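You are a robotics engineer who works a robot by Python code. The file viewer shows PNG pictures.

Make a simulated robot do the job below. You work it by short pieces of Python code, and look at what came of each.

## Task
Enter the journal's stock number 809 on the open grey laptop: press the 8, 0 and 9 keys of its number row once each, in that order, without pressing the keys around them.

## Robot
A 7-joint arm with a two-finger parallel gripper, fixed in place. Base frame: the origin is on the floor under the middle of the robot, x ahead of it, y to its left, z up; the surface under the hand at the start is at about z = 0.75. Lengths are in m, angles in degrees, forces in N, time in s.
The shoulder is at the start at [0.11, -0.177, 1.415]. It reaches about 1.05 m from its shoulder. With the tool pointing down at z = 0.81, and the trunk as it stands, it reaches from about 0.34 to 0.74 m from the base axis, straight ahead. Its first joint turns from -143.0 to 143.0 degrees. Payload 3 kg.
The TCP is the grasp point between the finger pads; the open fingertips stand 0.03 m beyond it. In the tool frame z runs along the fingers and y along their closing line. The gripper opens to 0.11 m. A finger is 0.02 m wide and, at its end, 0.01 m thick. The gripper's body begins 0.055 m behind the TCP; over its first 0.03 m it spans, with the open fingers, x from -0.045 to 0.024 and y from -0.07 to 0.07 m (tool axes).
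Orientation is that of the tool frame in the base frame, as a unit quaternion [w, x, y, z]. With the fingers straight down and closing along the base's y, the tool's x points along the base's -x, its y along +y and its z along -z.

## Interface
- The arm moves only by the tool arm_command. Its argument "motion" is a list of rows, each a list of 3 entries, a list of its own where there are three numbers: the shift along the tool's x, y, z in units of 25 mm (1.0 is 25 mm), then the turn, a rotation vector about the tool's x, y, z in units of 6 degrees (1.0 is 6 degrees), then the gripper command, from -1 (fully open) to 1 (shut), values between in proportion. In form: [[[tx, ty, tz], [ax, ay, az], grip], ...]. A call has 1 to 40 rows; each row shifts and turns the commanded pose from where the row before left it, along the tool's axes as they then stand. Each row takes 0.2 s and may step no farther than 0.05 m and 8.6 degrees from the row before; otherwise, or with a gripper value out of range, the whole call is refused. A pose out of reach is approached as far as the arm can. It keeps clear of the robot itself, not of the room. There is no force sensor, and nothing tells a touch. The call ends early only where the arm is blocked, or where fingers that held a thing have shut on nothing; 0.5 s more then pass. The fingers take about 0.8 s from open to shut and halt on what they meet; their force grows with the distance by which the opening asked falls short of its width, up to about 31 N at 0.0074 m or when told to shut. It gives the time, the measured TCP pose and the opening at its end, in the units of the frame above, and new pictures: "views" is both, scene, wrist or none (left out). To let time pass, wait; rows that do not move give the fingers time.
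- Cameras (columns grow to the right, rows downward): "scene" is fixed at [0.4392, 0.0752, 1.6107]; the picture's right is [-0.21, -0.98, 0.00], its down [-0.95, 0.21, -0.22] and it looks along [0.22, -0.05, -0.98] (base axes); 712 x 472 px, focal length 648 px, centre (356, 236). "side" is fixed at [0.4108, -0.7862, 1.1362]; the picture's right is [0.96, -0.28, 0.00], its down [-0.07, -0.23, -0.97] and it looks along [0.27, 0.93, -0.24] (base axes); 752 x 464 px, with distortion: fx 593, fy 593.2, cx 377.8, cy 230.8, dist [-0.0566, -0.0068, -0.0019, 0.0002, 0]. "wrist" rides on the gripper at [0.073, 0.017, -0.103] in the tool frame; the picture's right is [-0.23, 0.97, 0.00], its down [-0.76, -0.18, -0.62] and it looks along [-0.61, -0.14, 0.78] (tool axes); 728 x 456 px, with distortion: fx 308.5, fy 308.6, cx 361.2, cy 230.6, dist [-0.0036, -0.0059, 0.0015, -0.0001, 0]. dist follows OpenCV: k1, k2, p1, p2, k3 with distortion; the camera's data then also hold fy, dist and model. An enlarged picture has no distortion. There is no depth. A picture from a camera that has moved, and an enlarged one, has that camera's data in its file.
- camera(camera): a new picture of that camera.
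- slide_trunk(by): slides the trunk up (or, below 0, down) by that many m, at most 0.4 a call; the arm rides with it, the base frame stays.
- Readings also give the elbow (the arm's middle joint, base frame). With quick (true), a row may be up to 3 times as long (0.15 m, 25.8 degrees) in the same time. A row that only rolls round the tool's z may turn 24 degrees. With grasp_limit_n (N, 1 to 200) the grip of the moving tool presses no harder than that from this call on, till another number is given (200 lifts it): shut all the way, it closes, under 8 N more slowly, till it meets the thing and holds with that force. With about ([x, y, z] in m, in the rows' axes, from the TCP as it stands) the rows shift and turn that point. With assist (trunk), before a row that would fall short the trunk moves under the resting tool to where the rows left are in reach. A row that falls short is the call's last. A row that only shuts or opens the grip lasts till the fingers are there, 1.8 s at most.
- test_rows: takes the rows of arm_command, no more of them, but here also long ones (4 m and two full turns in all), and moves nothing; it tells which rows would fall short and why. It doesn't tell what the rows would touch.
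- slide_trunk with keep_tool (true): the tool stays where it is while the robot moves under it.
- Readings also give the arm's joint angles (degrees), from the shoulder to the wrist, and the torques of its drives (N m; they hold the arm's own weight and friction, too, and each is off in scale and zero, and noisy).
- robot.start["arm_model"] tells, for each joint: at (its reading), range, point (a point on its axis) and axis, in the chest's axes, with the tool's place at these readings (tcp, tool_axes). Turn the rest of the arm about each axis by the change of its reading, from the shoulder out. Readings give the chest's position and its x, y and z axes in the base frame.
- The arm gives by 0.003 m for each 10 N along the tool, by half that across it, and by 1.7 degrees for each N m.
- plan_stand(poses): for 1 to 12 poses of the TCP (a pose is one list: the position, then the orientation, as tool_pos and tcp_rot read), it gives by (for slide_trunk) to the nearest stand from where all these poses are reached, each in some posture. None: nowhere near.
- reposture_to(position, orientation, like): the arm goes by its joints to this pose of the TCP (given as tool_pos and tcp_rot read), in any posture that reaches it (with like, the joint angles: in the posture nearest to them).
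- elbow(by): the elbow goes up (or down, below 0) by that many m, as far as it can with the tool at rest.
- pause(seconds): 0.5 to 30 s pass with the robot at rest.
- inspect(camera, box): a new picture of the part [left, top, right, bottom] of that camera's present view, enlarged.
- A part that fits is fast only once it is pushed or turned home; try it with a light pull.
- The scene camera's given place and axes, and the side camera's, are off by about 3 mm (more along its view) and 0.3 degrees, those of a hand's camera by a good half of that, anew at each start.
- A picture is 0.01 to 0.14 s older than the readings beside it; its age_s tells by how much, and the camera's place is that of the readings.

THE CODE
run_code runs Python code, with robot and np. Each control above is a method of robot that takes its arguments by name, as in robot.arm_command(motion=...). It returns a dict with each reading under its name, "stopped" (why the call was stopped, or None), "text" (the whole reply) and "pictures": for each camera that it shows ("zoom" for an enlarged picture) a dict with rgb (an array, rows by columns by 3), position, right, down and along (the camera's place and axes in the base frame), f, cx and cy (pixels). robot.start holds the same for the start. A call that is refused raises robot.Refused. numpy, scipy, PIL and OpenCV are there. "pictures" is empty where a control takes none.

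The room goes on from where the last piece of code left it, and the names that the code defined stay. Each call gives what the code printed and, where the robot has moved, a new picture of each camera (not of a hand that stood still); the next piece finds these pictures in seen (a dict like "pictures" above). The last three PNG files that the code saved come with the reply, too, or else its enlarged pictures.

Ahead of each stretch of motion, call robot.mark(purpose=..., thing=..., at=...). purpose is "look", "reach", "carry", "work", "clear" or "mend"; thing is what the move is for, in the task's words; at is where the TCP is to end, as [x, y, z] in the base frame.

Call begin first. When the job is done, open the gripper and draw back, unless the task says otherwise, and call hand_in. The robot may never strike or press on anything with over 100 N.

Request:
begin()

```text
The code runs in /workdir/runs/start0.
time_s: 0.0
tool_pos: [0.6962, -0.3111, 1.013]
tcp_rot: [-0.002, -0.001, 1.0, 0.001]
opening: 0.1098
joint angles: [-38.0, 23.1, 36.4, 9.1, 22.6, -39.4, -22.6]
joint torques: [-0.13, 11.42, 4.57, 4.04, 0.06, 0.04, 0.0]
elbow: [0.4967, -0.2273, 1.2155]
trunk travel left (down, up): [-0.722, 0.168]
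chest position: [0.0024, -0.0014, 1.3312]
chest axes: [[1.0, -0.0002, -0.0021], [0.0002, 1.0, 0.0015], [0.0021, -0.0015, 1.0]]
at 0 s; pictures: scene, wrist, side
```

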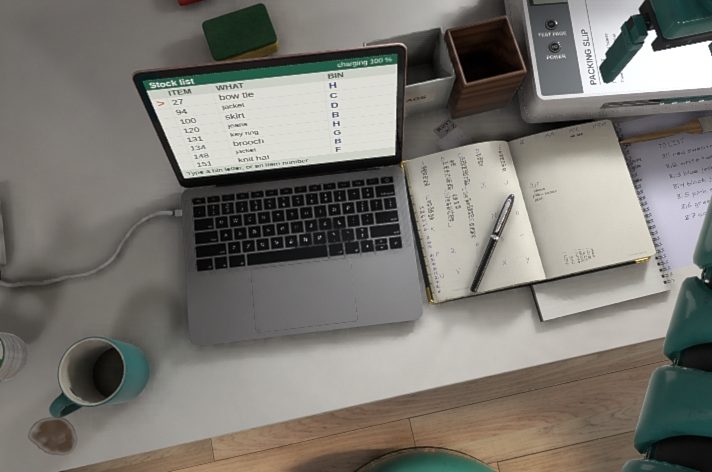

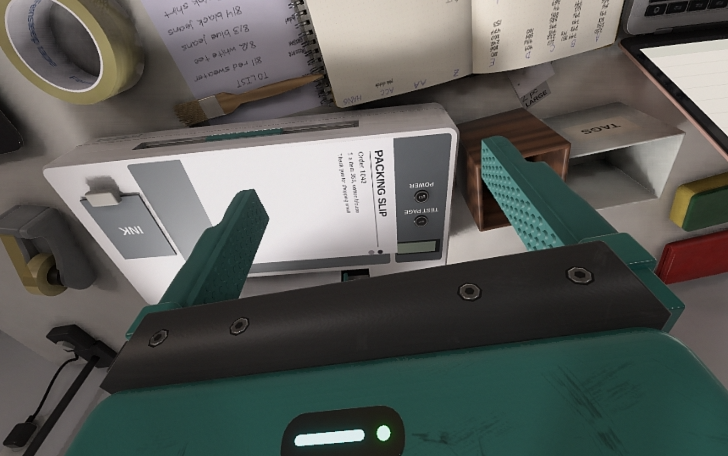

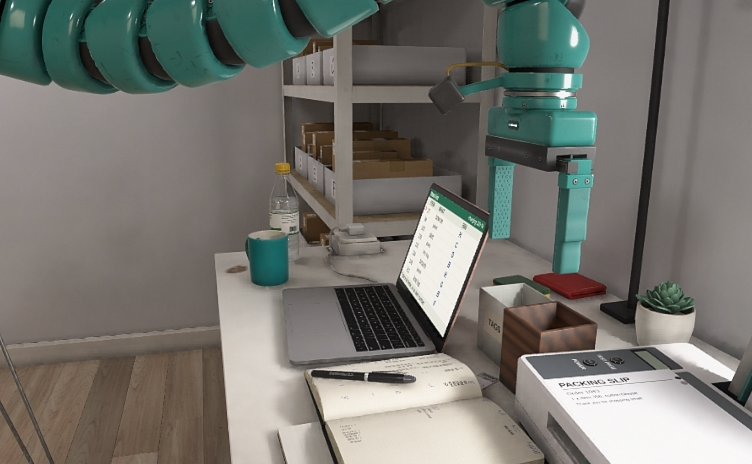

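```python
print(robot.start.keys())
print(robot.start["arm_model"])
from PIL import Image
r1=robot.inspect(camera="scene", box=[180,160,420,320])
z1=r1["pictures"]["zoom"]; print({k:v for k,v in z1.items() if k!='rgb'}, z1['rgb'].shape)
r2=robot.inspect(camera="scene", box=[290,170,410,250])
z2=r2["pictures"]["zoom"]; print({k:v for k,v in z2.items() if k!='rgb'})
r3=robot.inspect(camera="side", box=[315,270,455,365])
z3=r3["pictures"]["zoom"]; print({k:v for k,v in z3.items() if k!='rgb'})
print(r3['text'])
```

```text
dict_keys(['stopped', 'text', 'time_s', 'tool_pos', 'tcp_rot', 'opening', 'joint angles', 'joint torques', 'elbow', 'trunk travel left (down, up)', 'chest position', 'chest axes', 'pictures', 'arm_model'])
{'at': [-37.98, 23.07, 36.4, 9.11, 22.61, -39.38, -22.63], 'range': [[-141.0, 141.0], [-24.0, 37.0], [-36.0, 36.0], [-17.0, 37.0], [-164.0, 164.0], [-39.0, 39.0], [-172.0, 172.0]], 'point': [[0.107, -0.1751, 0.0856], [0.1646, -0.1307, -0.1044], [0.2751, -0.0936, -0.146], [0.4928, -0.2256, -0.1148], [0.5458, -0.2477, -0.084], [0.6911, -0.3082, -0.1189], [0.6912, -0.3083, -0.1789]], 'axis': [[0.0021, -0.0015, -1.0], [1.8462, -2.3646, 0.0074], [-0.5554, -0.4395, -1.8704], [-2.0911, -3.1286, 1.3561], [0.8134, -0.3386, 0.473], [-1.1536, -2.7693, 0.0012], [0.0015, -0.001, -1.0]], 'slides': [False, False, False, False, False, False, False], 'tcp': [0.6914, -0.3084, -0.3139], 'tool_axes': [[-1.0, -0.0003, -0.0015], [-0.0003, 1.0, -0.001], [0.0015, -0.001, -1.0]]}
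{'position': array([0.4392, 0.0752, 1.6107]), 'right': array([-0.2105, -0.9776,  0.    ]), 'down': array([-0.9535,  0.2053, -0.2206]), 'along': array([ 0.2156, -0.0464, -0.9754]), 'f': 1912.8, 'cx': 521.2, 'cy': 224.2, 'age_s': 0.042} (472, 712, 3)
{'position': array([0.4392, 0.0752, 1.6107]), 'right': array([-0.2105, -0.9776,  0.    ]), 'down': array([-0.9535,  0.2053, -0.2206]), 'along': array([ 0.2156, -0.0464, -0.9754]), 'f': 3825.6, 'cx': 391.4, 'cy': 389.4, 'age_s': 0.042}
{'position': array([ 0.4108, -0.7862,  1.1362]), 'right': array([ 0.9594, -0.2821,  0.    ]), 'down': array([-0.0686, -0.2333, -0.97  ]), 'along': array([ 0.2736,  0.9306, -0.2432]), 'f': 2843.4, 'cx': 341.2, 'cy': -188.1, 'age_s': 0.03}
4.79 times; it has an f, cx and cy of its own
at 0 s; pictures: 002_zoom.png, 003_zoom.png, 004_zoom.png
```

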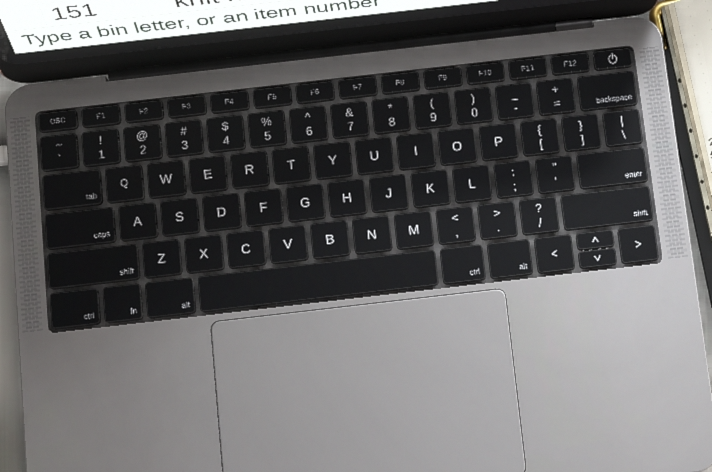

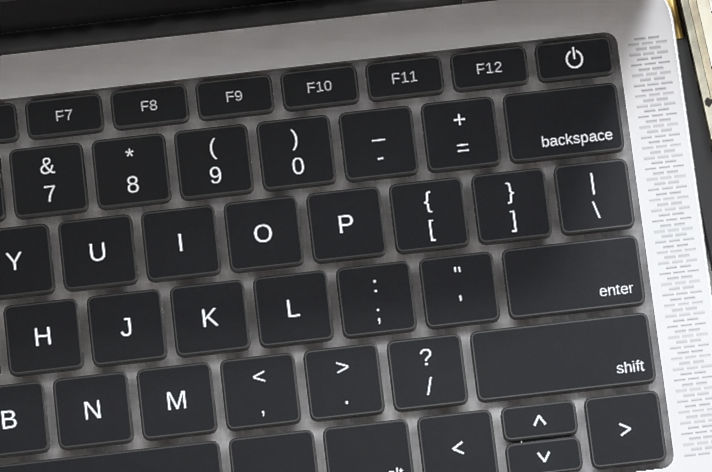

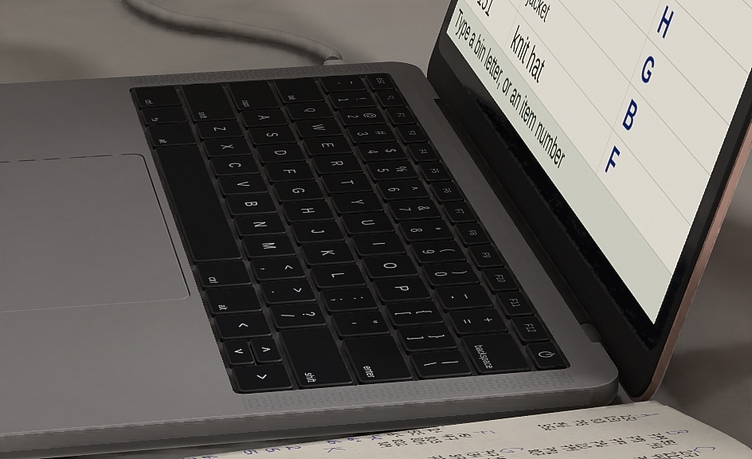

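```python
r4=robot.inspect(camera="side", box=[470,160,630,290]); z4=r4["pictures"]["zoom"]
r5=robot.inspect(camera="wrist", box=[440,120,600,240]); z5=r5["pictures"]["zoom"]
r6=robot.inspect(camera="wrist", box=[170,170,330,290]); z6=r6["pictures"]["zoom"]
for z in (z4,z5,z6): print({k:v for k,v in z.items() if k!='rgb'})
```

```text
{'position': array([ 0.4108, -0.7862,  1.1362]), 'right': array([ 0.9594, -0.2821,  0.    ]), 'down': array([-0.0686, -0.2333, -0.97  ]), 'along': array([ 0.2736,  0.9306, -0.2432]), 'f': 2070.2, 'cx': -230.5, 'cy': 248.8, 'age_s': 0.03}
{'position': array([ 0.6225, -0.2953,  1.1152]), 'right': array([0.2269, 0.9739, 0.0017]), 'down': array([ 0.7636, -0.1789,  0.6203]), 'along': array([ 0.6045, -0.1395, -0.7844]), 'f': 1155.8, 'cx': -234.3, 'cy': 418.3, 'age_s': 0.026}
{'position': array([ 0.6225, -0.2953,  1.1152]), 'right': array([0.2269, 0.9739, 0.0017]), 'down': array([ 0.7636, -0.1789,  0.6203]), 'along': array([ 0.6045, -0.1395, -0.7844]), 'f': 1163.1, 'cx': 784.2, 'cy': 229.6, 'age_s': 0.026}
at 0 s; pictures: 005_zoom.png, 006_zoom.png, 007_zoom.png
```

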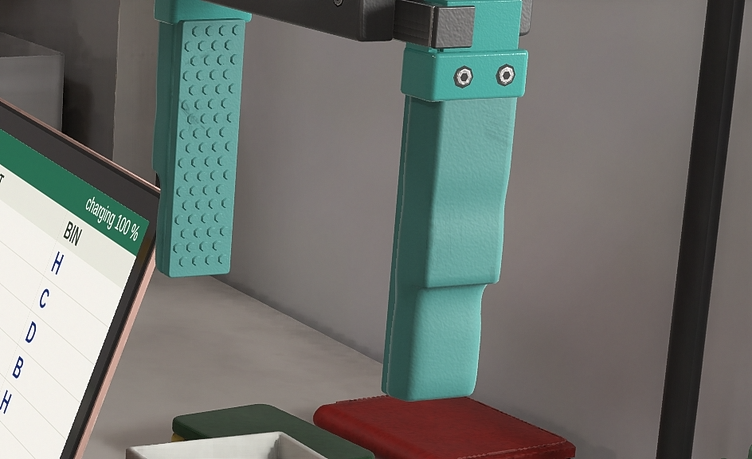

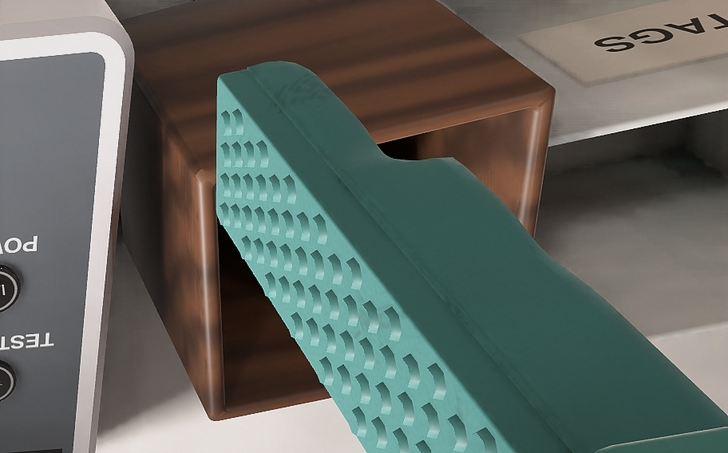

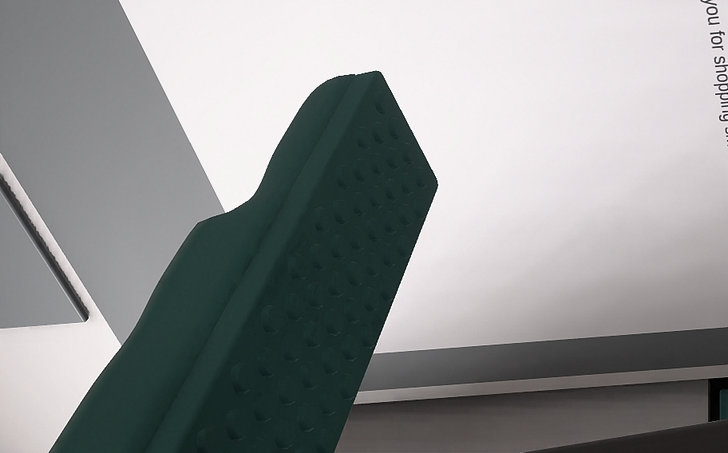

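```python
def ray(c,u,v):
    d=np.array(c['along'])+np.array(c['right'])*(u-c['cx'])/c['f']+np.array(c['down'])*(v-c['cy'])/c.get('fy',c['f'])
    return np.array(c['position']),d/np.linalg.norm(d)
def tri(obs):
    A=np.zeros((3,3));b=np.zeros(3)
    rs=[ray(*o) for o in obs]
    for p,d in rs:
        M=np.eye(3)-np.outer(d,d);A+=M;b+=M@p
    X=np.linalg.solve(A,b)
    return X,[np.linalg.norm(np.cross(X-p,d)) for p,d in rs]
def onz(c,u,v,z):
    p,d=ray(c,u,v);return p+d*(z-p[2])/d[2]
def proj(c,X):
    d=np.array(X)-c['position'];z=d@c['along']
    return np.stack([c['cx']+c['f']*(d@c['right'])/z,c['cy']+c.get('fy',c['f'])*(d@c['down'])/z],-1)
np.set_printoptions(precision=4,suppress=True)
pts={'power':((573.5,58),(546,354)),'O':((262.5,233.5),(391,265)),'P':((345,224),(402,289)),'I':((180.5,243),(379,244)),'U':((97.5,252),(368,223)),'K':((209,318),(326,250)),'M':((176,400),(266,246)),'8':((133,184.5),(413,230)),'9':((215.5,175),(427,251.5)),'0':((298,166),(441,273))}
for k,(a,b) in pts.items():
    print(k,*tri([(z2,*a),(z3,*b)]))
for k,(a,b) in {'Q':((124,183),(309,110)),'Z':((161.5,258),(215,133)),'A':((138,221),(263,118))}.items():
    print(k,*tri([(z1,*a),(z3,*b)]))
r7=robot.inspect(camera="side", box=[340,290,440,355]); z7=r7["pictures"]["zoom"]
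r8=robot.inspect(camera="side", box=[370,170,520,370]); z8=r8["pictures"]["zoom"]
r9=robot.inspect(camera="scene", box=[120,30,430,230]); z9=r9["pictures"]["zoom"]
```

```text
power [ 0.6985 -0.024   0.7588] [np.float64(0.002487810837067532), np.float64(0.002487810837067629)]
O [0.6727 0.0554 0.7589] [np.float64(0.0028651926707198615), np.float64(0.0028651926707199695)]
P [0.6707 0.0364 0.7586] [np.float64(0.002626672259044392), np.float64(0.0026266722590444756)]
I [0.6744 0.0744 0.7586] [np.float64(0.0027753964275409044), np.float64(0.0027753964275413303)]
U [0.6763 0.0935 0.7585] [np.float64(0.002753833319237682), np.float64(0.0027538333192375602)]
K [0.6551 0.0716 0.7599] [np.float64(0.002588341039367216), np.float64(0.0025883410393673333)]
M [0.6376 0.0829 0.759 ] [np.float64(0.00218114906792217), np.float64(0.0021811490679217323)]
8 [0.6897 0.0824 0.7589] [np.float64(0.0021609847291839813), np.float64(0.0021609847291838955)]
9 [0.6883 0.0633 0.7588] [np.float64(0.00243957800367071), np.float64(0.002439578003670944)]
0 [0.6866 0.0441 0.759 ] [np.float64(0.0027284741638739316), np.float64(0.0027284741638741446)]
Q [0.6876 0.2085 0.7585] [np.float64(0.0026696503118408773), np.float64(0.0026696503118408817)]
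Z [0.6487 0.1979 0.7573] [np.float64(0.0017686591698356108), np.float64(0.0017686591698356092)]
A [0.6686 0.2052 0.7584] [np.float64(0.0025878876408910816), np.float64(0.002587887640891063)]
at 0 s; pictures: 008_zoom.png, 009_zoom.png, 010_zoom.png
```

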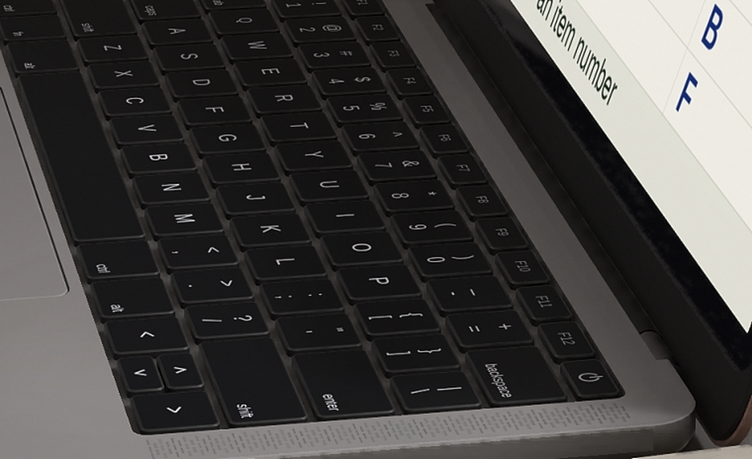

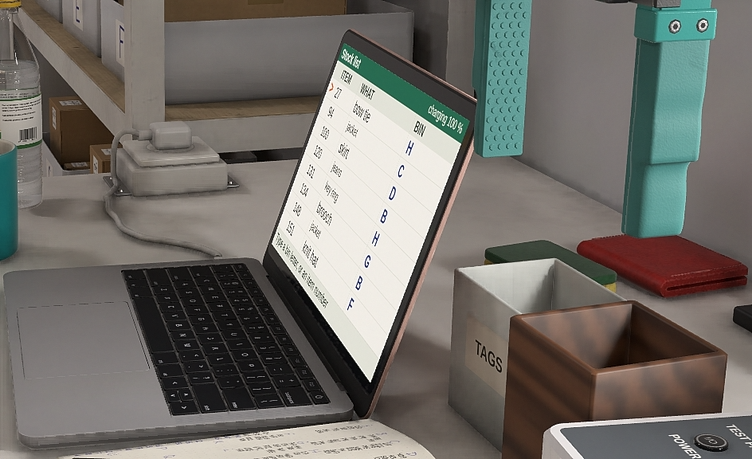

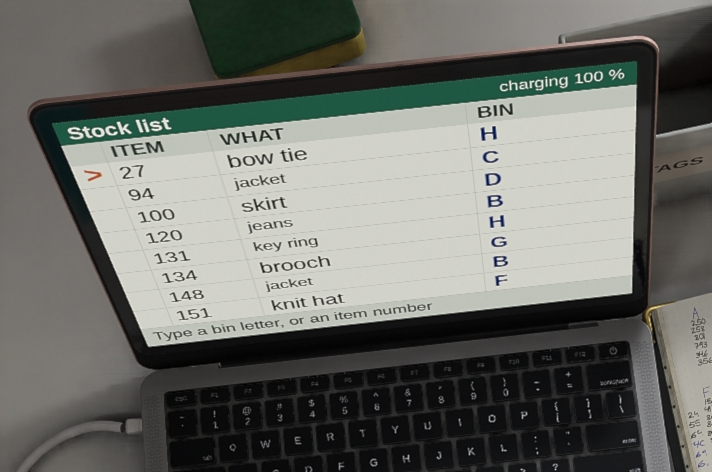

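```python
from scipy.spatial.transform import Rotation as Rot, Slerp
def q2R(q): return Rot.from_quat([q[1],q[2],q[3],q[0]]).as_matrix()
def R2q(R):
    q=Rot.from_matrix(R).as_quat();return [q[3],q[0],q[1],q[2]]
print('screen TR',tri([(z9,637,61),(z8,470,119)]))
print('screen TL',tri([(z9,52,123),(z8,343,43)]))
print('screen BR',tri([(z9,633,293),(z8,370,382)]))
print('screen BL',tri([(z9,147,347),(z8,272,245)]))
print('lid TR',tri([(z9,655,41),(z8,477,98)]))
S=robot.start
p0=np.array(S['tool_pos']);R0=q2R(S['tcp_rot'])
print(p0,R0,S['opening'])
def totool(c,p,R):
    return dict(c,position=R.T@(np.array(c['position'])-p),right=R.T@c['right'],down=R.T@c['down'],along=R.T@c['along'])
t5=totool(z5,p0,R0);t6=totool(z6,p0,R0)
print({k:v for k,v in t5.items() if k!='rgb'})
def onax(c,u,v,ax,val):
    p,d=ray(c,u,v);return p+d*(val-p[ax])/d[ax]
for uv in [(217,76),(217,213)]: print(onax(t5,*uv,1,0.055),onax(t5,*uv,2,0.03))
for uv in [(381,72),(438,185)]: print(onax(t6,*uv,1,-0.055),onax(t6,*uv,2,0.03))
for uv in [(250,67),(275,61),(300,65),(318,76)]: print(onax(t5,*uv,0,0.01))
for uv in [(355,74),(335,77),(320,85),(308,99)]: print(onax(t6,*uv,0,0.01))
for sx in(1,-1):
  for y in (0.055,-0.055,-0.065):
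    print(sx,y,proj(z4,p0+R0@np.array([0.01*sx,y,0.03])))
sc=S['pictures']['scene'];sd=S['pictures']['side']
print({k:v for k,v in sd.items() if k!='rgb'})
r=robot.inspect(camera="side", box=[520,215,645,292]); za=r["pictures"]["zoom"]
r=robot.inspect(camera="scene", box=[570,20,690,100]); zb=r["pictures"]["zoom"]
r=robot.inspect(camera="wrist", box=[600,0,728,80]); zc=r["pictures"]["zoom"]
```

```text
screen TR (array([ 0.7856, -0.0475,  0.9433]), [np.float64(0.0027305855902522306), np.float64(0.002730585590252033)])
screen TL (array([0.814 , 0.2389, 0.9412]), [np.float64(0.0022721013814128188), np.float64(0.002272101381412928)])
screen BR (array([ 0.7264, -0.042 ,  0.7732]), [np.float64(0.0024443465474318425), np.float64(0.0024443465474316413)])
screen BL (array([0.7558, 0.246 , 0.7698]), [np.float64(0.0029882279786097657), np.float64(0.002988227978609699)])
lid TR (array([ 0.786 , -0.0555,  0.9584]), [np.float64(0.0023935986334604194), np.float64(0.0023935986334604736)])
[ 0.6962 -0.3111  1.013 ] [[-1.    -0.002 -0.004]
 [-0.002  1.     0.002]
 [ 0.004  0.002 -1.   ]] 0.1098
{'position': array([ 0.0741,  0.0162, -0.1019]), 'right': array([-0.2288,  0.9734, -0.0007]), 'down': array([-0.7608, -0.1792, -0.6237]), 'along': array([-0.6074, -0.1423,  0.7817]), 'f': 1155.8, 'cx': -234.3, 'cy': 418.3, 'age_s': 0.026}
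[0.0111 0.055  0.0272] [0.0097 0.0559 0.03  ]
[-0.0068  0.055   0.0267] [-0.0089  0.056   0.03  ]
[ 0.0077 -0.055   0.0335] [ 0.0094 -0.0532  0.03  ]
[-0.0113 -0.055   0.033 ] [-0.0094 -0.0534  0.03  ]
[0.01   0.0596 0.0299]
[0.01   0.0625 0.0301]
[0.01   0.0645 0.0277]
[0.01   0.0652 0.0241]
[ 0.01   -0.0565  0.0298]
[ 0.01   -0.0595  0.0302]
[ 0.01   -0.0612  0.0288]
[ 0.01   -0.0618  0.0256]
1 0.055 [160.5599 268.9594]
1 -0.055 [368.3874 379.3638]
1 -0.065 [391.5443 391.6655]
-1 0.055 [221.9568 264.3624]
-1 -0.055 [439.8582 372.6447]
-1 -0.065 [464.0882 384.6854]
{'position': array([ 0.4108, -0.7862,  1.1362]), 'right': array([ 0.9594, -0.2821,  0.    ]), 'down': array([-0.0686, -0.2333, -0.97  ]), 'along': array([ 0.2736,  0.9306, -0.2432]), 'f': 593.0, 'cx': 377.8, 'cy': 230.8, 'fy': 593.2, 'dist': array([-0.0566, -0.0068, -0.0019,  0.0002,  0.    ]), 'model': 'radial', 'age_s': 0.03}
at 0 s; pictures: 011_zoom.png, 012_zoom.png, 013_zoom.png
```

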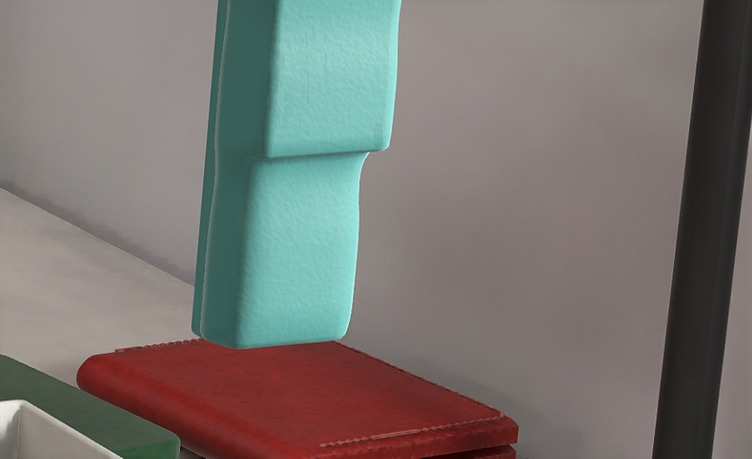

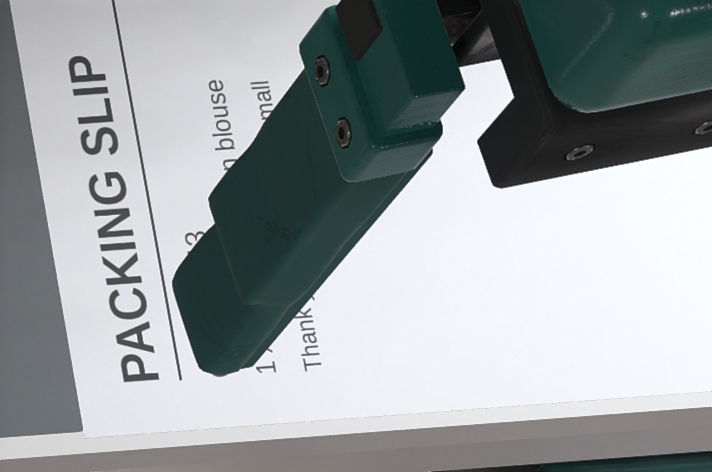

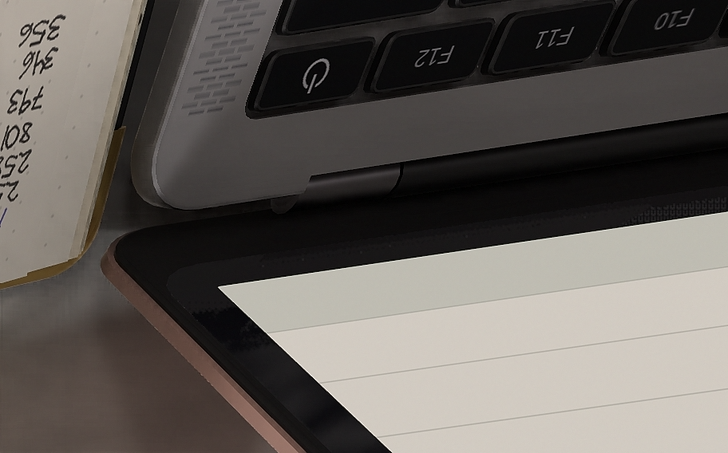

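```python
Rd=np.diag([-1.,1,-1])
def tilt(ax,ay,yaw=0):
    z=np.array([np.tan(np.radians(ax)),np.tan(np.radians(ay)),-1]);z/=np.linalg.norm(z)
    v=np.cross([0,0,-1],z);v=v/np.linalg.norm(v)*np.arccos(-z[2])
    return Rot.from_euler('z',yaw,degrees=True).as_matrix()@Rot.from_rotvec(v).as_matrix()@Rd
Rp=tilt(22,20,0);print(Rp)
corner=np.array([0.009,-0.008,0.03])
def rows_from(p,R,poses,grip):
    out=[]
    for i,(pn,Rn) in enumerate(poses):
        t=R.T@(pn-p)/0.025;a=np.degrees(Rot.from_matrix(R.T@Rn).as_rotvec())/6
        out.append([t.tolist(),a.tolist(),float(grip[i] if hasattr(grip,'__len__') else grip)]);p,R=pn,Rn
    return out
k8=np.array([0.692,0.082,0.762])
pend=k8+[-0.001,-0.001,0.03]-Rp@corner
print(pend)
P=[p0,np.array([0.665,-0.12,1.0]),np.array([0.675,0.07,0.95]),pend]
tt=np.linspace(0,1,400)[:,None]
B=(1-tt)**3*P[0]+3*(1-tt)**2*tt*P[1]+3*(1-tt)*tt**2*P[2]+tt**3*P[3]
L=np.r_[0,np.cumsum(np.linalg.norm(np.diff(B,axis=0),axis=1))];print(L[-1])
N=18
u=np.arange(1,N+1)/N;s=3*u**2-2*u**3
sl=Slerp([0,1],Rot.from_matrix([R0,Rp]))
poses=[(np.array([np.interp(si*L[-1],L,B[:,j]) for j in range(3)]),sl(min(1,1-(1-si)**1.6)).as_matrix()) for si in s]
rows=rows_from(p0,R0,poses,np.clip(-1+2*np.arange(1,N+1)/7,-1,1))
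for (p,R),r in zip(poses,rows): print(p,np.linalg.norm(r[0])*0.025,np.linalg.norm(r[1])*6)
print(robot.test_rows(motion=rows)['text'])
more=poses+[(pend+[0,0,-0.036],Rp),(pend+[-0.003,-0.04,0],Rp),(pend+[-0.003,-0.04,-0.036],Rp)]
print(robot.test_rows(motion=rows_from(p0,R0,more,1))['text'])
print(tri([(z2,573.5,58),(zc,316,76)]),tri([(z3,546,354),(zc,316,76)]))
print(tri([(z9,633,293),(zc,218,287)]),tri([(z8,370,382),(zc,218,287)]))
```

```text
[[-0.9329 -0.0604  0.3549]
 [ 0.0604  0.9456  0.3198]
 [-0.3549  0.3198 -0.8785]]
[0.6883 0.0784 0.8241]
0.46774021482054084
[ 0.6955 -0.307   1.0127] 0.0041705204406457235 0.4073713515432017
[ 0.6937 -0.2953  1.0118] 0.011869884472172652 1.1474113028283877
[ 0.691  -0.2769  1.0103] 0.018606692173079233 1.7624472435064455
[ 0.6879 -0.2529  1.0078] 0.024380919919695394 2.2413855824899778
[ 0.6846 -0.2241  1.0043] 0.029192558864907882 2.5798823950462566
[ 0.6816 -0.1916  0.9994] 0.03304155373362216 2.779401030439383
[ 0.6789 -0.1563  0.9928] 0.03592778317010156 2.8464480966315993
[ 0.677  -0.1195  0.9843] 0.037851026264864515 2.791928874792876
[ 0.6758 -0.0823  0.9735] 0.03881084112286046 2.630581624206563
[ 0.6756 -0.0459  0.9601] 0.03880647649293553 2.3804604519526684
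[ 0.6762 -0.0117  0.9437] 0.03783679276639792 2.0624413097710343
[0.6776 0.0185 0.9244] 0.03590070291339547 1.6997262327052565
[0.6798 0.0431 0.9026] 0.032999789038405176 1.3173165393466464
[0.6822 0.0608 0.8795] 0.029143294543089115 0.941413303988877
[0.6846 0.0714 0.8577] 0.024342085096784795 0.5986739915329378
[0.6866 0.0764 0.8399] 0.018588269680462313 0.31517969592671125
[0.6878 0.0781 0.8282] 0.011865382274100663 0.11473797907244936
[0.6883 0.0784 0.8241] 0.004170334869119049 0.015036495785680878
would fall short: row 2, 3, 4, 5, 6, 7, 8, 9, 10, 11, 12, 13, 14, 15 (row 2: joint 3, 6 at its end (1 is at the shoulder); short by 0.013 m and 1.0 degrees; another posture of the arm reaches the last pose; with assist the robot looks for a place from which the rows are in reach)
would fall short: row 2, 3, 4, 5, 6, 7, 8, 9, 10, 11, 12, 13, 14, 15, 16, 17, 18, 19, 20, 21 (row 2: joint 3, 6 at its end (1 is at the shoulder); short by 0.013 m and 1.0 degrees; another posture of the arm reaches the last pose; with assist the robot looks for a place from which the rows are in reach)
(array([ 0.698 , -0.0234,  0.7582]), [np.float64(0.0018245783150340953), np.float64(0.0018245783150342045)]) (array([ 0.7002, -0.0242,  0.7596]), [np.float64(0.0006917469816219396), np.float64(0.0006917469816217184)])
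(array([ 0.7257, -0.0413,  0.7736]), [np.float64(0.0018811475868955945), np.float64(0.0018811475868951684)]) (array([ 0.7284, -0.041 ,  0.7734]), [np.float64(0.0007724169972053113), np.float64(0.0007724169972052388)])
at 0 s; pictures: scene, wrist, side
```

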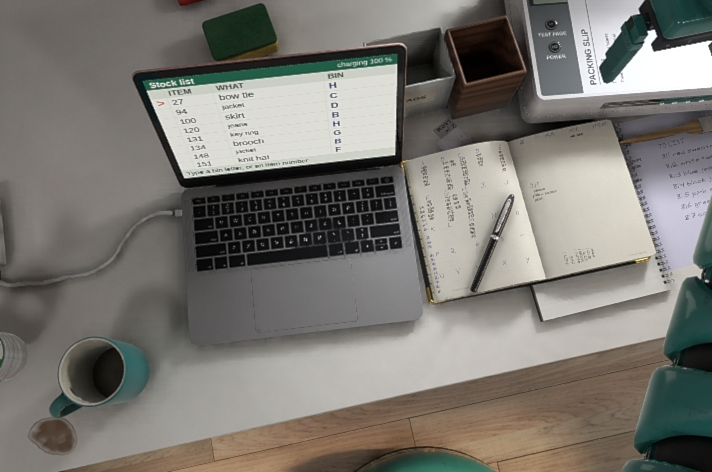

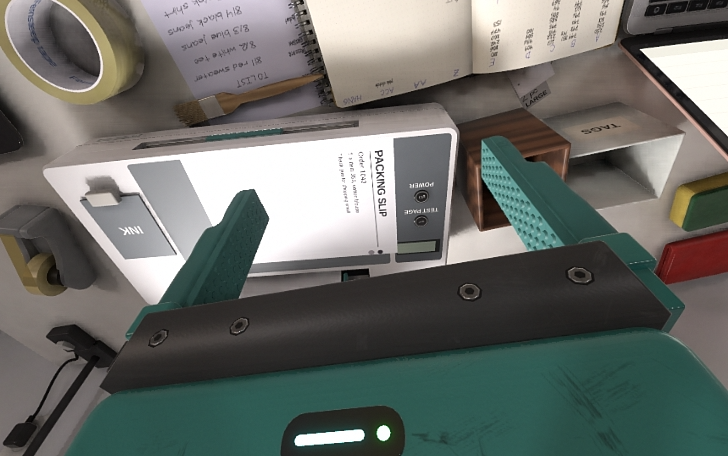

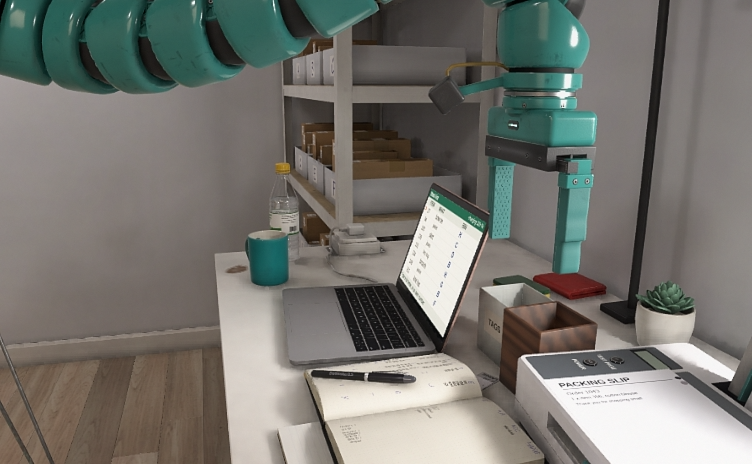

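```python
from scipy.optimize import least_squares
am=S['arm_model'];q0=np.array(am['at']);rng=np.array(am['range'])
Cp=np.array(S['chest position']);CR=np.array(S['chest axes']).T
def fk(q,dz=0,allp=False):
    R=np.eye(3);t=np.zeros(3);ps=[]
    for i in range(7):
        a=np.array(am['axis'][i]);pt=np.array(am['point'][i])
        ps.append(Cp+CR@(R@pt+t)+[0,0,dz])
        Ri=Rot.from_rotvec(a*np.radians(q[i]-q0[i])).as_matrix()
        t=t+R@(pt-Ri@pt);R=R@Ri
    p=Cp+CR@(R@np.array(am['tcp'])+t)+[0,0,dz];RR=CR@R@np.array(am['tool_axes']).T
    return (p,RR,np.array(ps)) if allp else (p,RR)
print(fk(q0))
def ik(p,R,qi,dz=0):
    qi=np.clip(qi,rng[:,0]+1e-3,rng[:,1]-1e-3)
    def f(q):
        pp,RR=fk(q,dz);return np.r_[(pp-p)*1000,np.degrees(Rot.from_matrix(R.T@RR).as_rotvec())*5,(q-qi)*0.02]
    s=least_squares(f,qi,bounds=(rng[:,0],rng[:,1]));return s.x,np.linalg.norm(s.fun[:3]),np.linalg.norm(s.fun[3:6])/5
q=q0
for p,R in more:
    q,e,ea=ik(p,R,q);print(p,q.round(1),round(e,1),round(ea,1))
print(robot.plan_stand(poses=[list(p)+R2q(R) for p,R in more[-4:]])['text'])
print(robot.plan_stand(poses=[list(p)+R2q(R) for p,R in more[::2]])['text'])
```

```text
(array([ 0.6931, -0.3095,  1.0154]), array([[-1.    , -0.0001, -0.0006],
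       [-0.0001,  1.    ,  0.0005],
       [ 0.0006,  0.0005, -1.    ]]))
[ 0.6955 -0.307   1.0127] [-37.6  23.4  35.8   8.8  21.6 -39.  -22.9] 0.0 0.0
[ 0.6937 -0.2953  1.0118] [-40.3  25.4  36.    6.5  15.7 -36.9 -25.6] 0.0 0.0
[ 0.691  -0.2769  1.0103] [-42.7  27.6  36.    4.   10.1 -34.3 -26.9] 0.0 0.0
[ 0.6879 -0.2529  1.0078] [-44.8  29.8  36.    1.7   5.9 -31.6 -26.7] 0.0 0.0
[ 0.6846 -0.2241  1.0043] [-46.7  31.5  36.   -0.4   3.2 -29.  -25.6] 0.0 0.0
[ 0.6816 -0.1916  0.9994] [-48.6  32.8  36.   -2.2   2.1 -26.5 -23.9] 0.0 0.0
[ 0.6789 -0.1563  0.9928] [-50.4  33.4  35.9  -3.8   2.6 -24.  -22.3] 0.0 0.0
[ 0.677  -0.1195  0.9843] [-51.7  33.6  35.3  -5.2   4.8 -21.6 -21.1] 0.0 0.0
[ 0.6758 -0.0823  0.9735] [-52.5  33.1  34.3  -6.4   8.9 -19.4 -20.6] 0.0 0.0
[ 0.6756 -0.0459  0.9601] [-53.2  32.2  33.   -7.2  14.6 -17.5 -21.2] 0.0 0.0
[ 0.6762 -0.0117  0.9437] [-53.6  30.9  31.6  -7.7  21.7 -15.9 -22.8] 0.0 0.0
[0.6776 0.0185 0.9244] [-53.9  29.4  30.1  -7.8  29.4 -14.8 -24.9] 0.0 0.0
[0.6798 0.0431 0.9026] [-54.1  27.7  28.7  -7.6  37.  -14.1 -27. ] 0.0 0.0
[0.6822 0.0608 0.8795] [-54.   26.1  27.3  -7.   43.4 -13.7 -28.3] 0.0 0.0
[0.6846 0.0714 0.8577] [-53.6  24.6  26.   -6.3  48.  -13.6 -28.4] 0.0 0.0
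[0.6866 0.0764 0.8399] [-53.   23.4  25.   -5.5  50.5 -13.6 -27.5] 0.0 0.0
[0.6878 0.0781 0.8282] [-52.5  22.7  24.3  -4.9  51.5 -13.7 -26.3] 0.0 0.0
[0.6883 0.0784 0.8241] [-52.4  22.4  24.1  -4.6  51.7 -13.8 -25.7] 0.0 0.0
[0.6883 0.0784 0.7881] [-50.9  20.1  22.2  -2.6  53.  -14.1 -20.8] 0.0 0.0
[0.6853 0.0384 0.8241] [-58.2  20.7  30.6  -5.3  62.5 -15.7 -37.3] 0.0 0.0
[0.6853 0.0384 0.7881] [-55.5  18.7  28.   -4.   66.2 -15.5 -35.1] 0.0 0.0
by: -0.1
by: 0.1
at 0 s; pictures: scene, wrist, side
```

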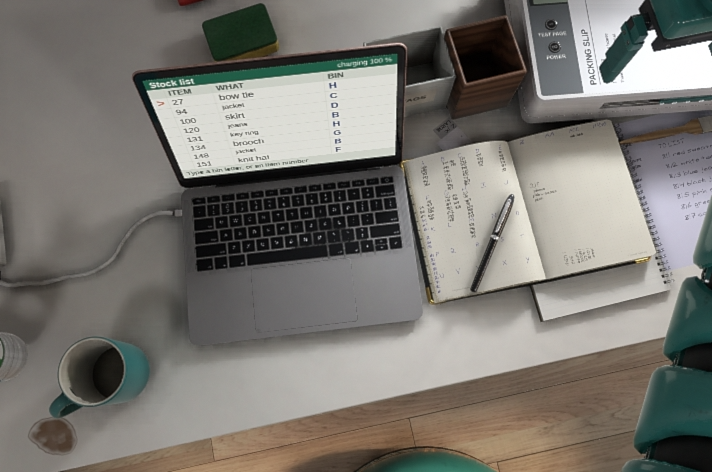

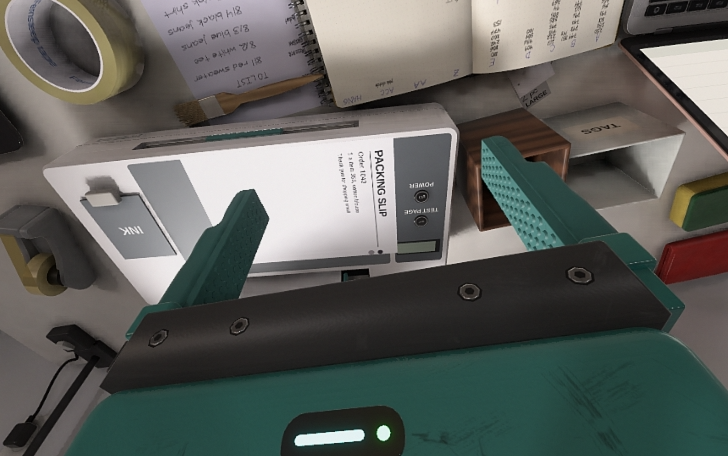

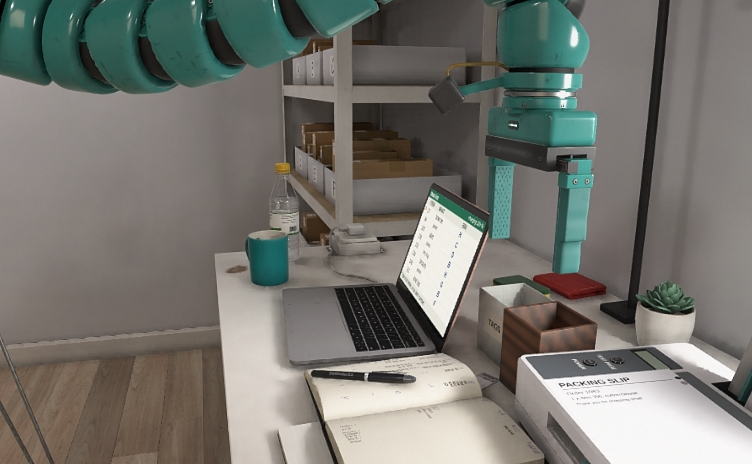

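```python
import time
def mkpath(P,Ra,Rb,N=16,pw=1.6):
    tt=np.linspace(0,1,400)[:,None]
    B=(1-tt)**3*P[0]+3*(1-tt)**2*tt*P[1]+3*(1-tt)*tt**2*P[2]+tt**3*P[3]
    L=np.r_[0,np.cumsum(np.linalg.norm(np.diff(B,axis=0),axis=1))]
    u=np.arange(1,N+1)/N;s=3*u**2-2*u**3
    sl=Slerp([0,1],Rot.from_matrix([Ra,Rb]))
    return [(np.array([np.interp(si*L[-1],L,B[:,j]) for j in range(3)]),sl(min(1,1-max(0,1-si)**pw)).as_matrix()) for si in s]
for ax,ay,yaw in [(22,20,0),(22,20,20),(22,20,-20),(22,-20,0),(22,-20,40),(22,-20,60),(30,20,0)]:
    R=tilt(ax,ay,yaw);pe=k8+[-0.001,-0.001,0.03]-R@corner
    t=time.time()
    ps=mkpath([p0,np.array([0.70,-0.15,0.97]),np.array([0.69,0.07,0.92]),pe],R0,R,pw=2.5)
    ps+=[(pe+[0,0,-0.036],R),(pe+[-0.003,-0.04,0],R),(pe+[-0.003,-0.04,-0.036],R)]
    print(ax,ay,yaw,robot.test_rows(motion=rows_from(p0,R0,ps,1))['text'])
    print('  ',robot.plan_stand(poses=[list(p)+R2q(R) for p,R in ps[-4:]])['text'],time.time()-t)
```

```text
22 20 0 would fall short: row 1, 2, 3, 4, 5, 6, 7, 8, 9, 10, 11, 12, 13, 14, 15, 16, 17, 18, 19 (row 1: joint 3, 6 at its end (1 is at the shoulder); short by 0.004 m and 1.0 degrees; another posture of the arm reaches the last pose; with assist the robot looks for a place from which the rows are in reach)
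   by: -0.1 0.17081403732299805
22 20 20 would fall short: row 2, 3, 4, 5, 6, 7, 8, 9, 10, 11, 12, 13, 14, 15, 16, 17, 18, 19 (row 2: joint 3, 6 at its end (1 is at the shoulder); short by 0.015 m and 3.0 degrees; another posture of the arm reaches the last pose; with assist the robot looks for a place from which the rows are in reach)
   by: -0.1 0.15833711624145508
22 20 -20 would fall short: row 1, 2, 3, 4, 5, 6, 7, 8, 9, 10, 11, 12, 13, 14, 15, 16, 17, 18, 19 (row 1: joint 3, 6 at its end (1 is at the shoulder); short by 0.004 m and 1.0 degrees; another posture of the arm reaches the last pose; with assist the robot looks for a place from which the rows are in reach)
   by: -0.1 0.15907502174377441
22 -20 0 would fall short: row 1, 2, 3, 4, 5, 6, 7, 8, 9, 10, 11, 12, 13, 14, 15, 16, 17, 18, 19 (row 1: joint 3, 6 at its end (1 is at the shoulder); short by 0.004 m and 1.0 degrees; another posture of the arm reaches the last pose; with assist the robot looks for a place from which the rows are in reach)
   by: -0.2 0.1608295440673828
22 -20 40 would fall short: row 1, 2, 3, 4, 5, 6, 7, 8, 9, 10, 11, 12, 13, 14, 15, 16, 17, 18, 19 (row 1: joint 3, 6 at its end (1 is at the shoulder); short by 0.004 m and 1.0 degrees; another posture of the arm reaches the last pose; with assist the robot looks for a place from which the rows are in reach)
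   by: -0.1 0.1593184471130371
22 -20 60 would fall short: row 1, 2, 3, 4, 5, 6, 7, 8, 9, 10, 11, 12, 13, 14, 15, 16, 17, 18, 19 (row 1: joint 3, 6 at its end (1 is at the shoulder); short by 0.004 m and 2.0 degrees; another posture of the arm reaches the last pose; with assist the robot looks for a place from which the rows are in reach)
   by: -0.1 0.16601896286010742
30 20 0 would fall short: row 1, 2, 3, 4, 5, 6, 7, 8, 9, 10, 11, 12, 13, 14, 15, 16, 17, 18, 19 (row 1: joint 3, 6 at its end (1 is at the shoulder); short by 0.004 m and 1.0 degrees; another posture of the arm reaches the last pose; with assist the robot looks for a place from which the rows are in reach)
   by: 0.0 0.1621081829071045
at 0 s; pictures: scene, wrist, side
```

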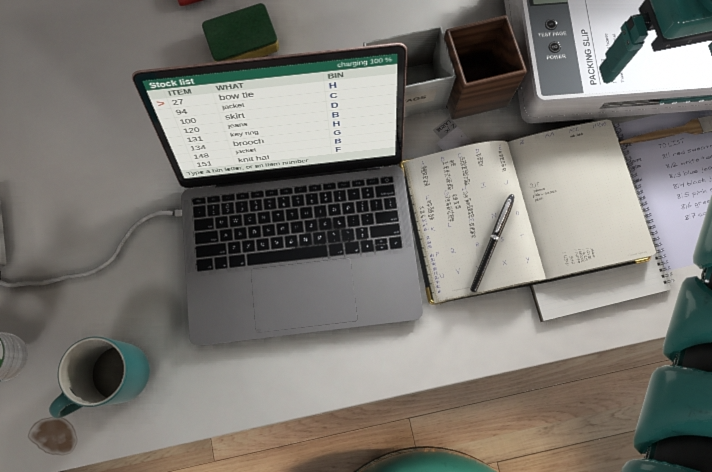

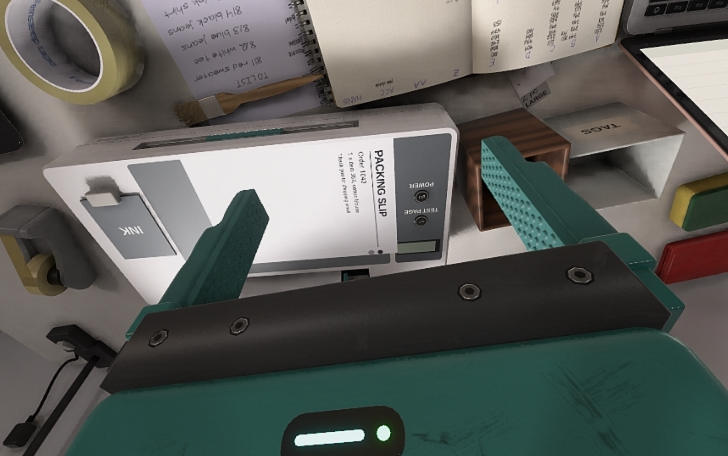

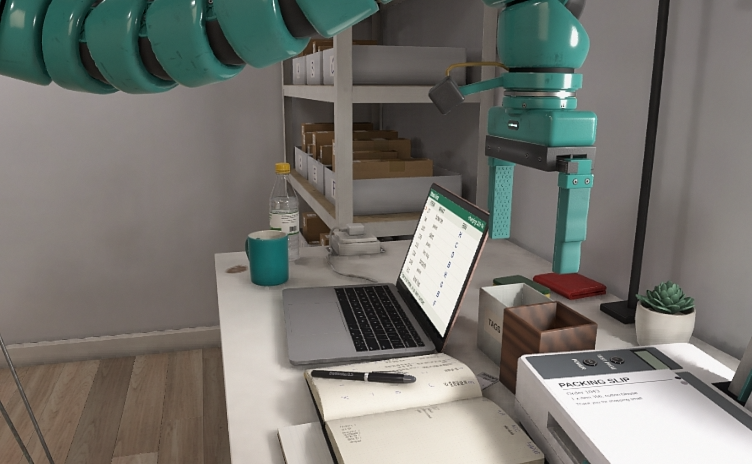

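```python
for d in [(0,0,0),(0.02,0,0),(-0.02,0,0),(0,0.02,0),(0,-0.02,0),(0,0,0.02),(0,0,-0.02),(0.005,0.02,0),(0.005,0.02,-0.01)]:
    print(d,robot.test_rows(motion=rows_from(p0,R0,[(p0+d,R0)],1))['text'][:130])
for a in [(5,0.01),(0.01,5),(0.01,-5),(-5,0.01)]:
    print(a,robot.test_rows(motion=rows_from(p0,R0,[(p0,tilt(*a))],1))['text'][:130])
for ax,ay,yaw in [(22,20,0),(26,20,0),(30,20,0),(25,18,15)]:
    R=tilt(ax,ay,yaw);pe=k8+[-0.001,-0.001,0.03]-R@corner
    qe,e,ea=ik(pe,R,np.array([-50,20,20,0,30,-15,-10.]));print(qe,e)
    u=np.arange(1,17)/16;s=3*u**2-2*u**3
    ps=[fk(q0+(qe-q0)*si) for si in s]
    print(np.array([p for p,_ in ps])[::2])
    print(ax,ay,yaw,robot.test_rows(motion=rows_from(*fk(q0),ps,1))['text'])
    ps+=[(pe+[0,0,-0.036],R),(pe+[-0.003,-0.04,0],R),(pe+[-0.003,-0.04,-0.036],R)]
    print(ax,ay,yaw,robot.test_rows(motion=rows_from(*fk(q0),ps,1))['text'])
```

```text
(0, 0, 0) every row is in reach
(0.02, 0, 0) every row is in reach
(-0.02, 0, 0) would fall short: row 1 (row 1: joint 3, 6 at its end (1 is at the shoulder); short by 0.02 m and 0.0 degrees; the last pose is in
(0, 0.02, 0) would fall short: row 1 (row 1: joint 3, 6 at its end (1 is at the shoulder); short by 0.01 m and 0.0 degrees; the last pose is in
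(0, -0.02, 0) every row is in reach
(0, 0, 0.02) would fall short: row 1 (row 1: joint 3, 6 at its end (1 is at the shoulder); short by 0.01 m and 0.0 degrees; the last pose is in
(0, 0, -0.02) every row is in reach
(0.005, 0.02, 0) every row is in reach
(0.005, 0.02, -0.01) every row is in reach
(5, 0.01) would fall short: row 1 (row 1: joint 3, 6 at its end (1 is at the shoulder); short by 0.0 m and 5.0 degrees; the last pose is in 
(0.01, 5) every row is in reach
(0.01, -5) every row is in reach
(-5, 0.01) every row is in reach
[-35.0011  24.2458  11.8609  -5.6064  40.0408 -10.6558 -17.0637] 0.005518469846430336
[[ 0.6959 -0.3055  1.0119]
 [ 0.7147 -0.2749  0.9873]
 [ 0.7388 -0.2173  0.9484]
 [ 0.7535 -0.1408  0.907 ]
 [ 0.7507 -0.0607  0.8718]
 [ 0.7322  0.007   0.8466]
 [ 0.708   0.0529  0.8316]
 [ 0.6908  0.0756  0.8249]]
22 20 0 every row is in reach
22 20 0 every row is in reach
[-65.4122  19.2661  31.8089  -4.0994  65.5886 -14.9691 -30.9964] 0.016364994957952038
[[ 0.6953 -0.3044  1.0124]
 [ 0.7091 -0.2665  0.9914]
 [ 0.7253 -0.1992  0.958 ]
 [ 0.7329 -0.1163  0.9216]
 [ 0.7282 -0.0366  0.8883]
 [ 0.7147  0.0244  0.8601]
 [ 0.6988  0.061   0.8383]
 [ 0.6878  0.0768  0.8256]]
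26 20 0 every row is in reach
26 20 0 every row is in reach
[-74.1421  15.9131  36.      -4.0951  78.8487 -15.3787 -33.9134] 0.026567638529845162
[[ 0.6951 -0.3036  1.012 ]
 [ 0.7075 -0.2609  0.9887]
 [ 0.72   -0.1864  0.9523]
 [ 0.7227 -0.0979  0.914 ]
 [ 0.7152 -0.0176  0.8809]
 [ 0.7031  0.0385  0.8545]
 [ 0.6919  0.0677  0.8353]
 [ 0.685   0.0779  0.8249]]
30 20 0 every row is in reach
30 20 0 every row is in reach
[-53.9025  21.4819  26.0354  -4.1617  57.6741 -15.9106 -43.7134] 0.014172753252683941
[[ 0.6953 -0.3049  1.0124]
 [ 0.7094 -0.2706  0.9917]
 [ 0.7268 -0.2086  0.9586]
 [ 0.7364 -0.1301  0.9221]
 [ 0.7331 -0.0512  0.8884]
 [ 0.7192  0.0131  0.86  ]
 [ 0.7016  0.0556  0.8383]
 [ 0.689   0.076   0.8257]]
25 18 15 every row is in reach
25 18 15 every row is in reach
at 0 s; pictures: scene, wrist, side
```

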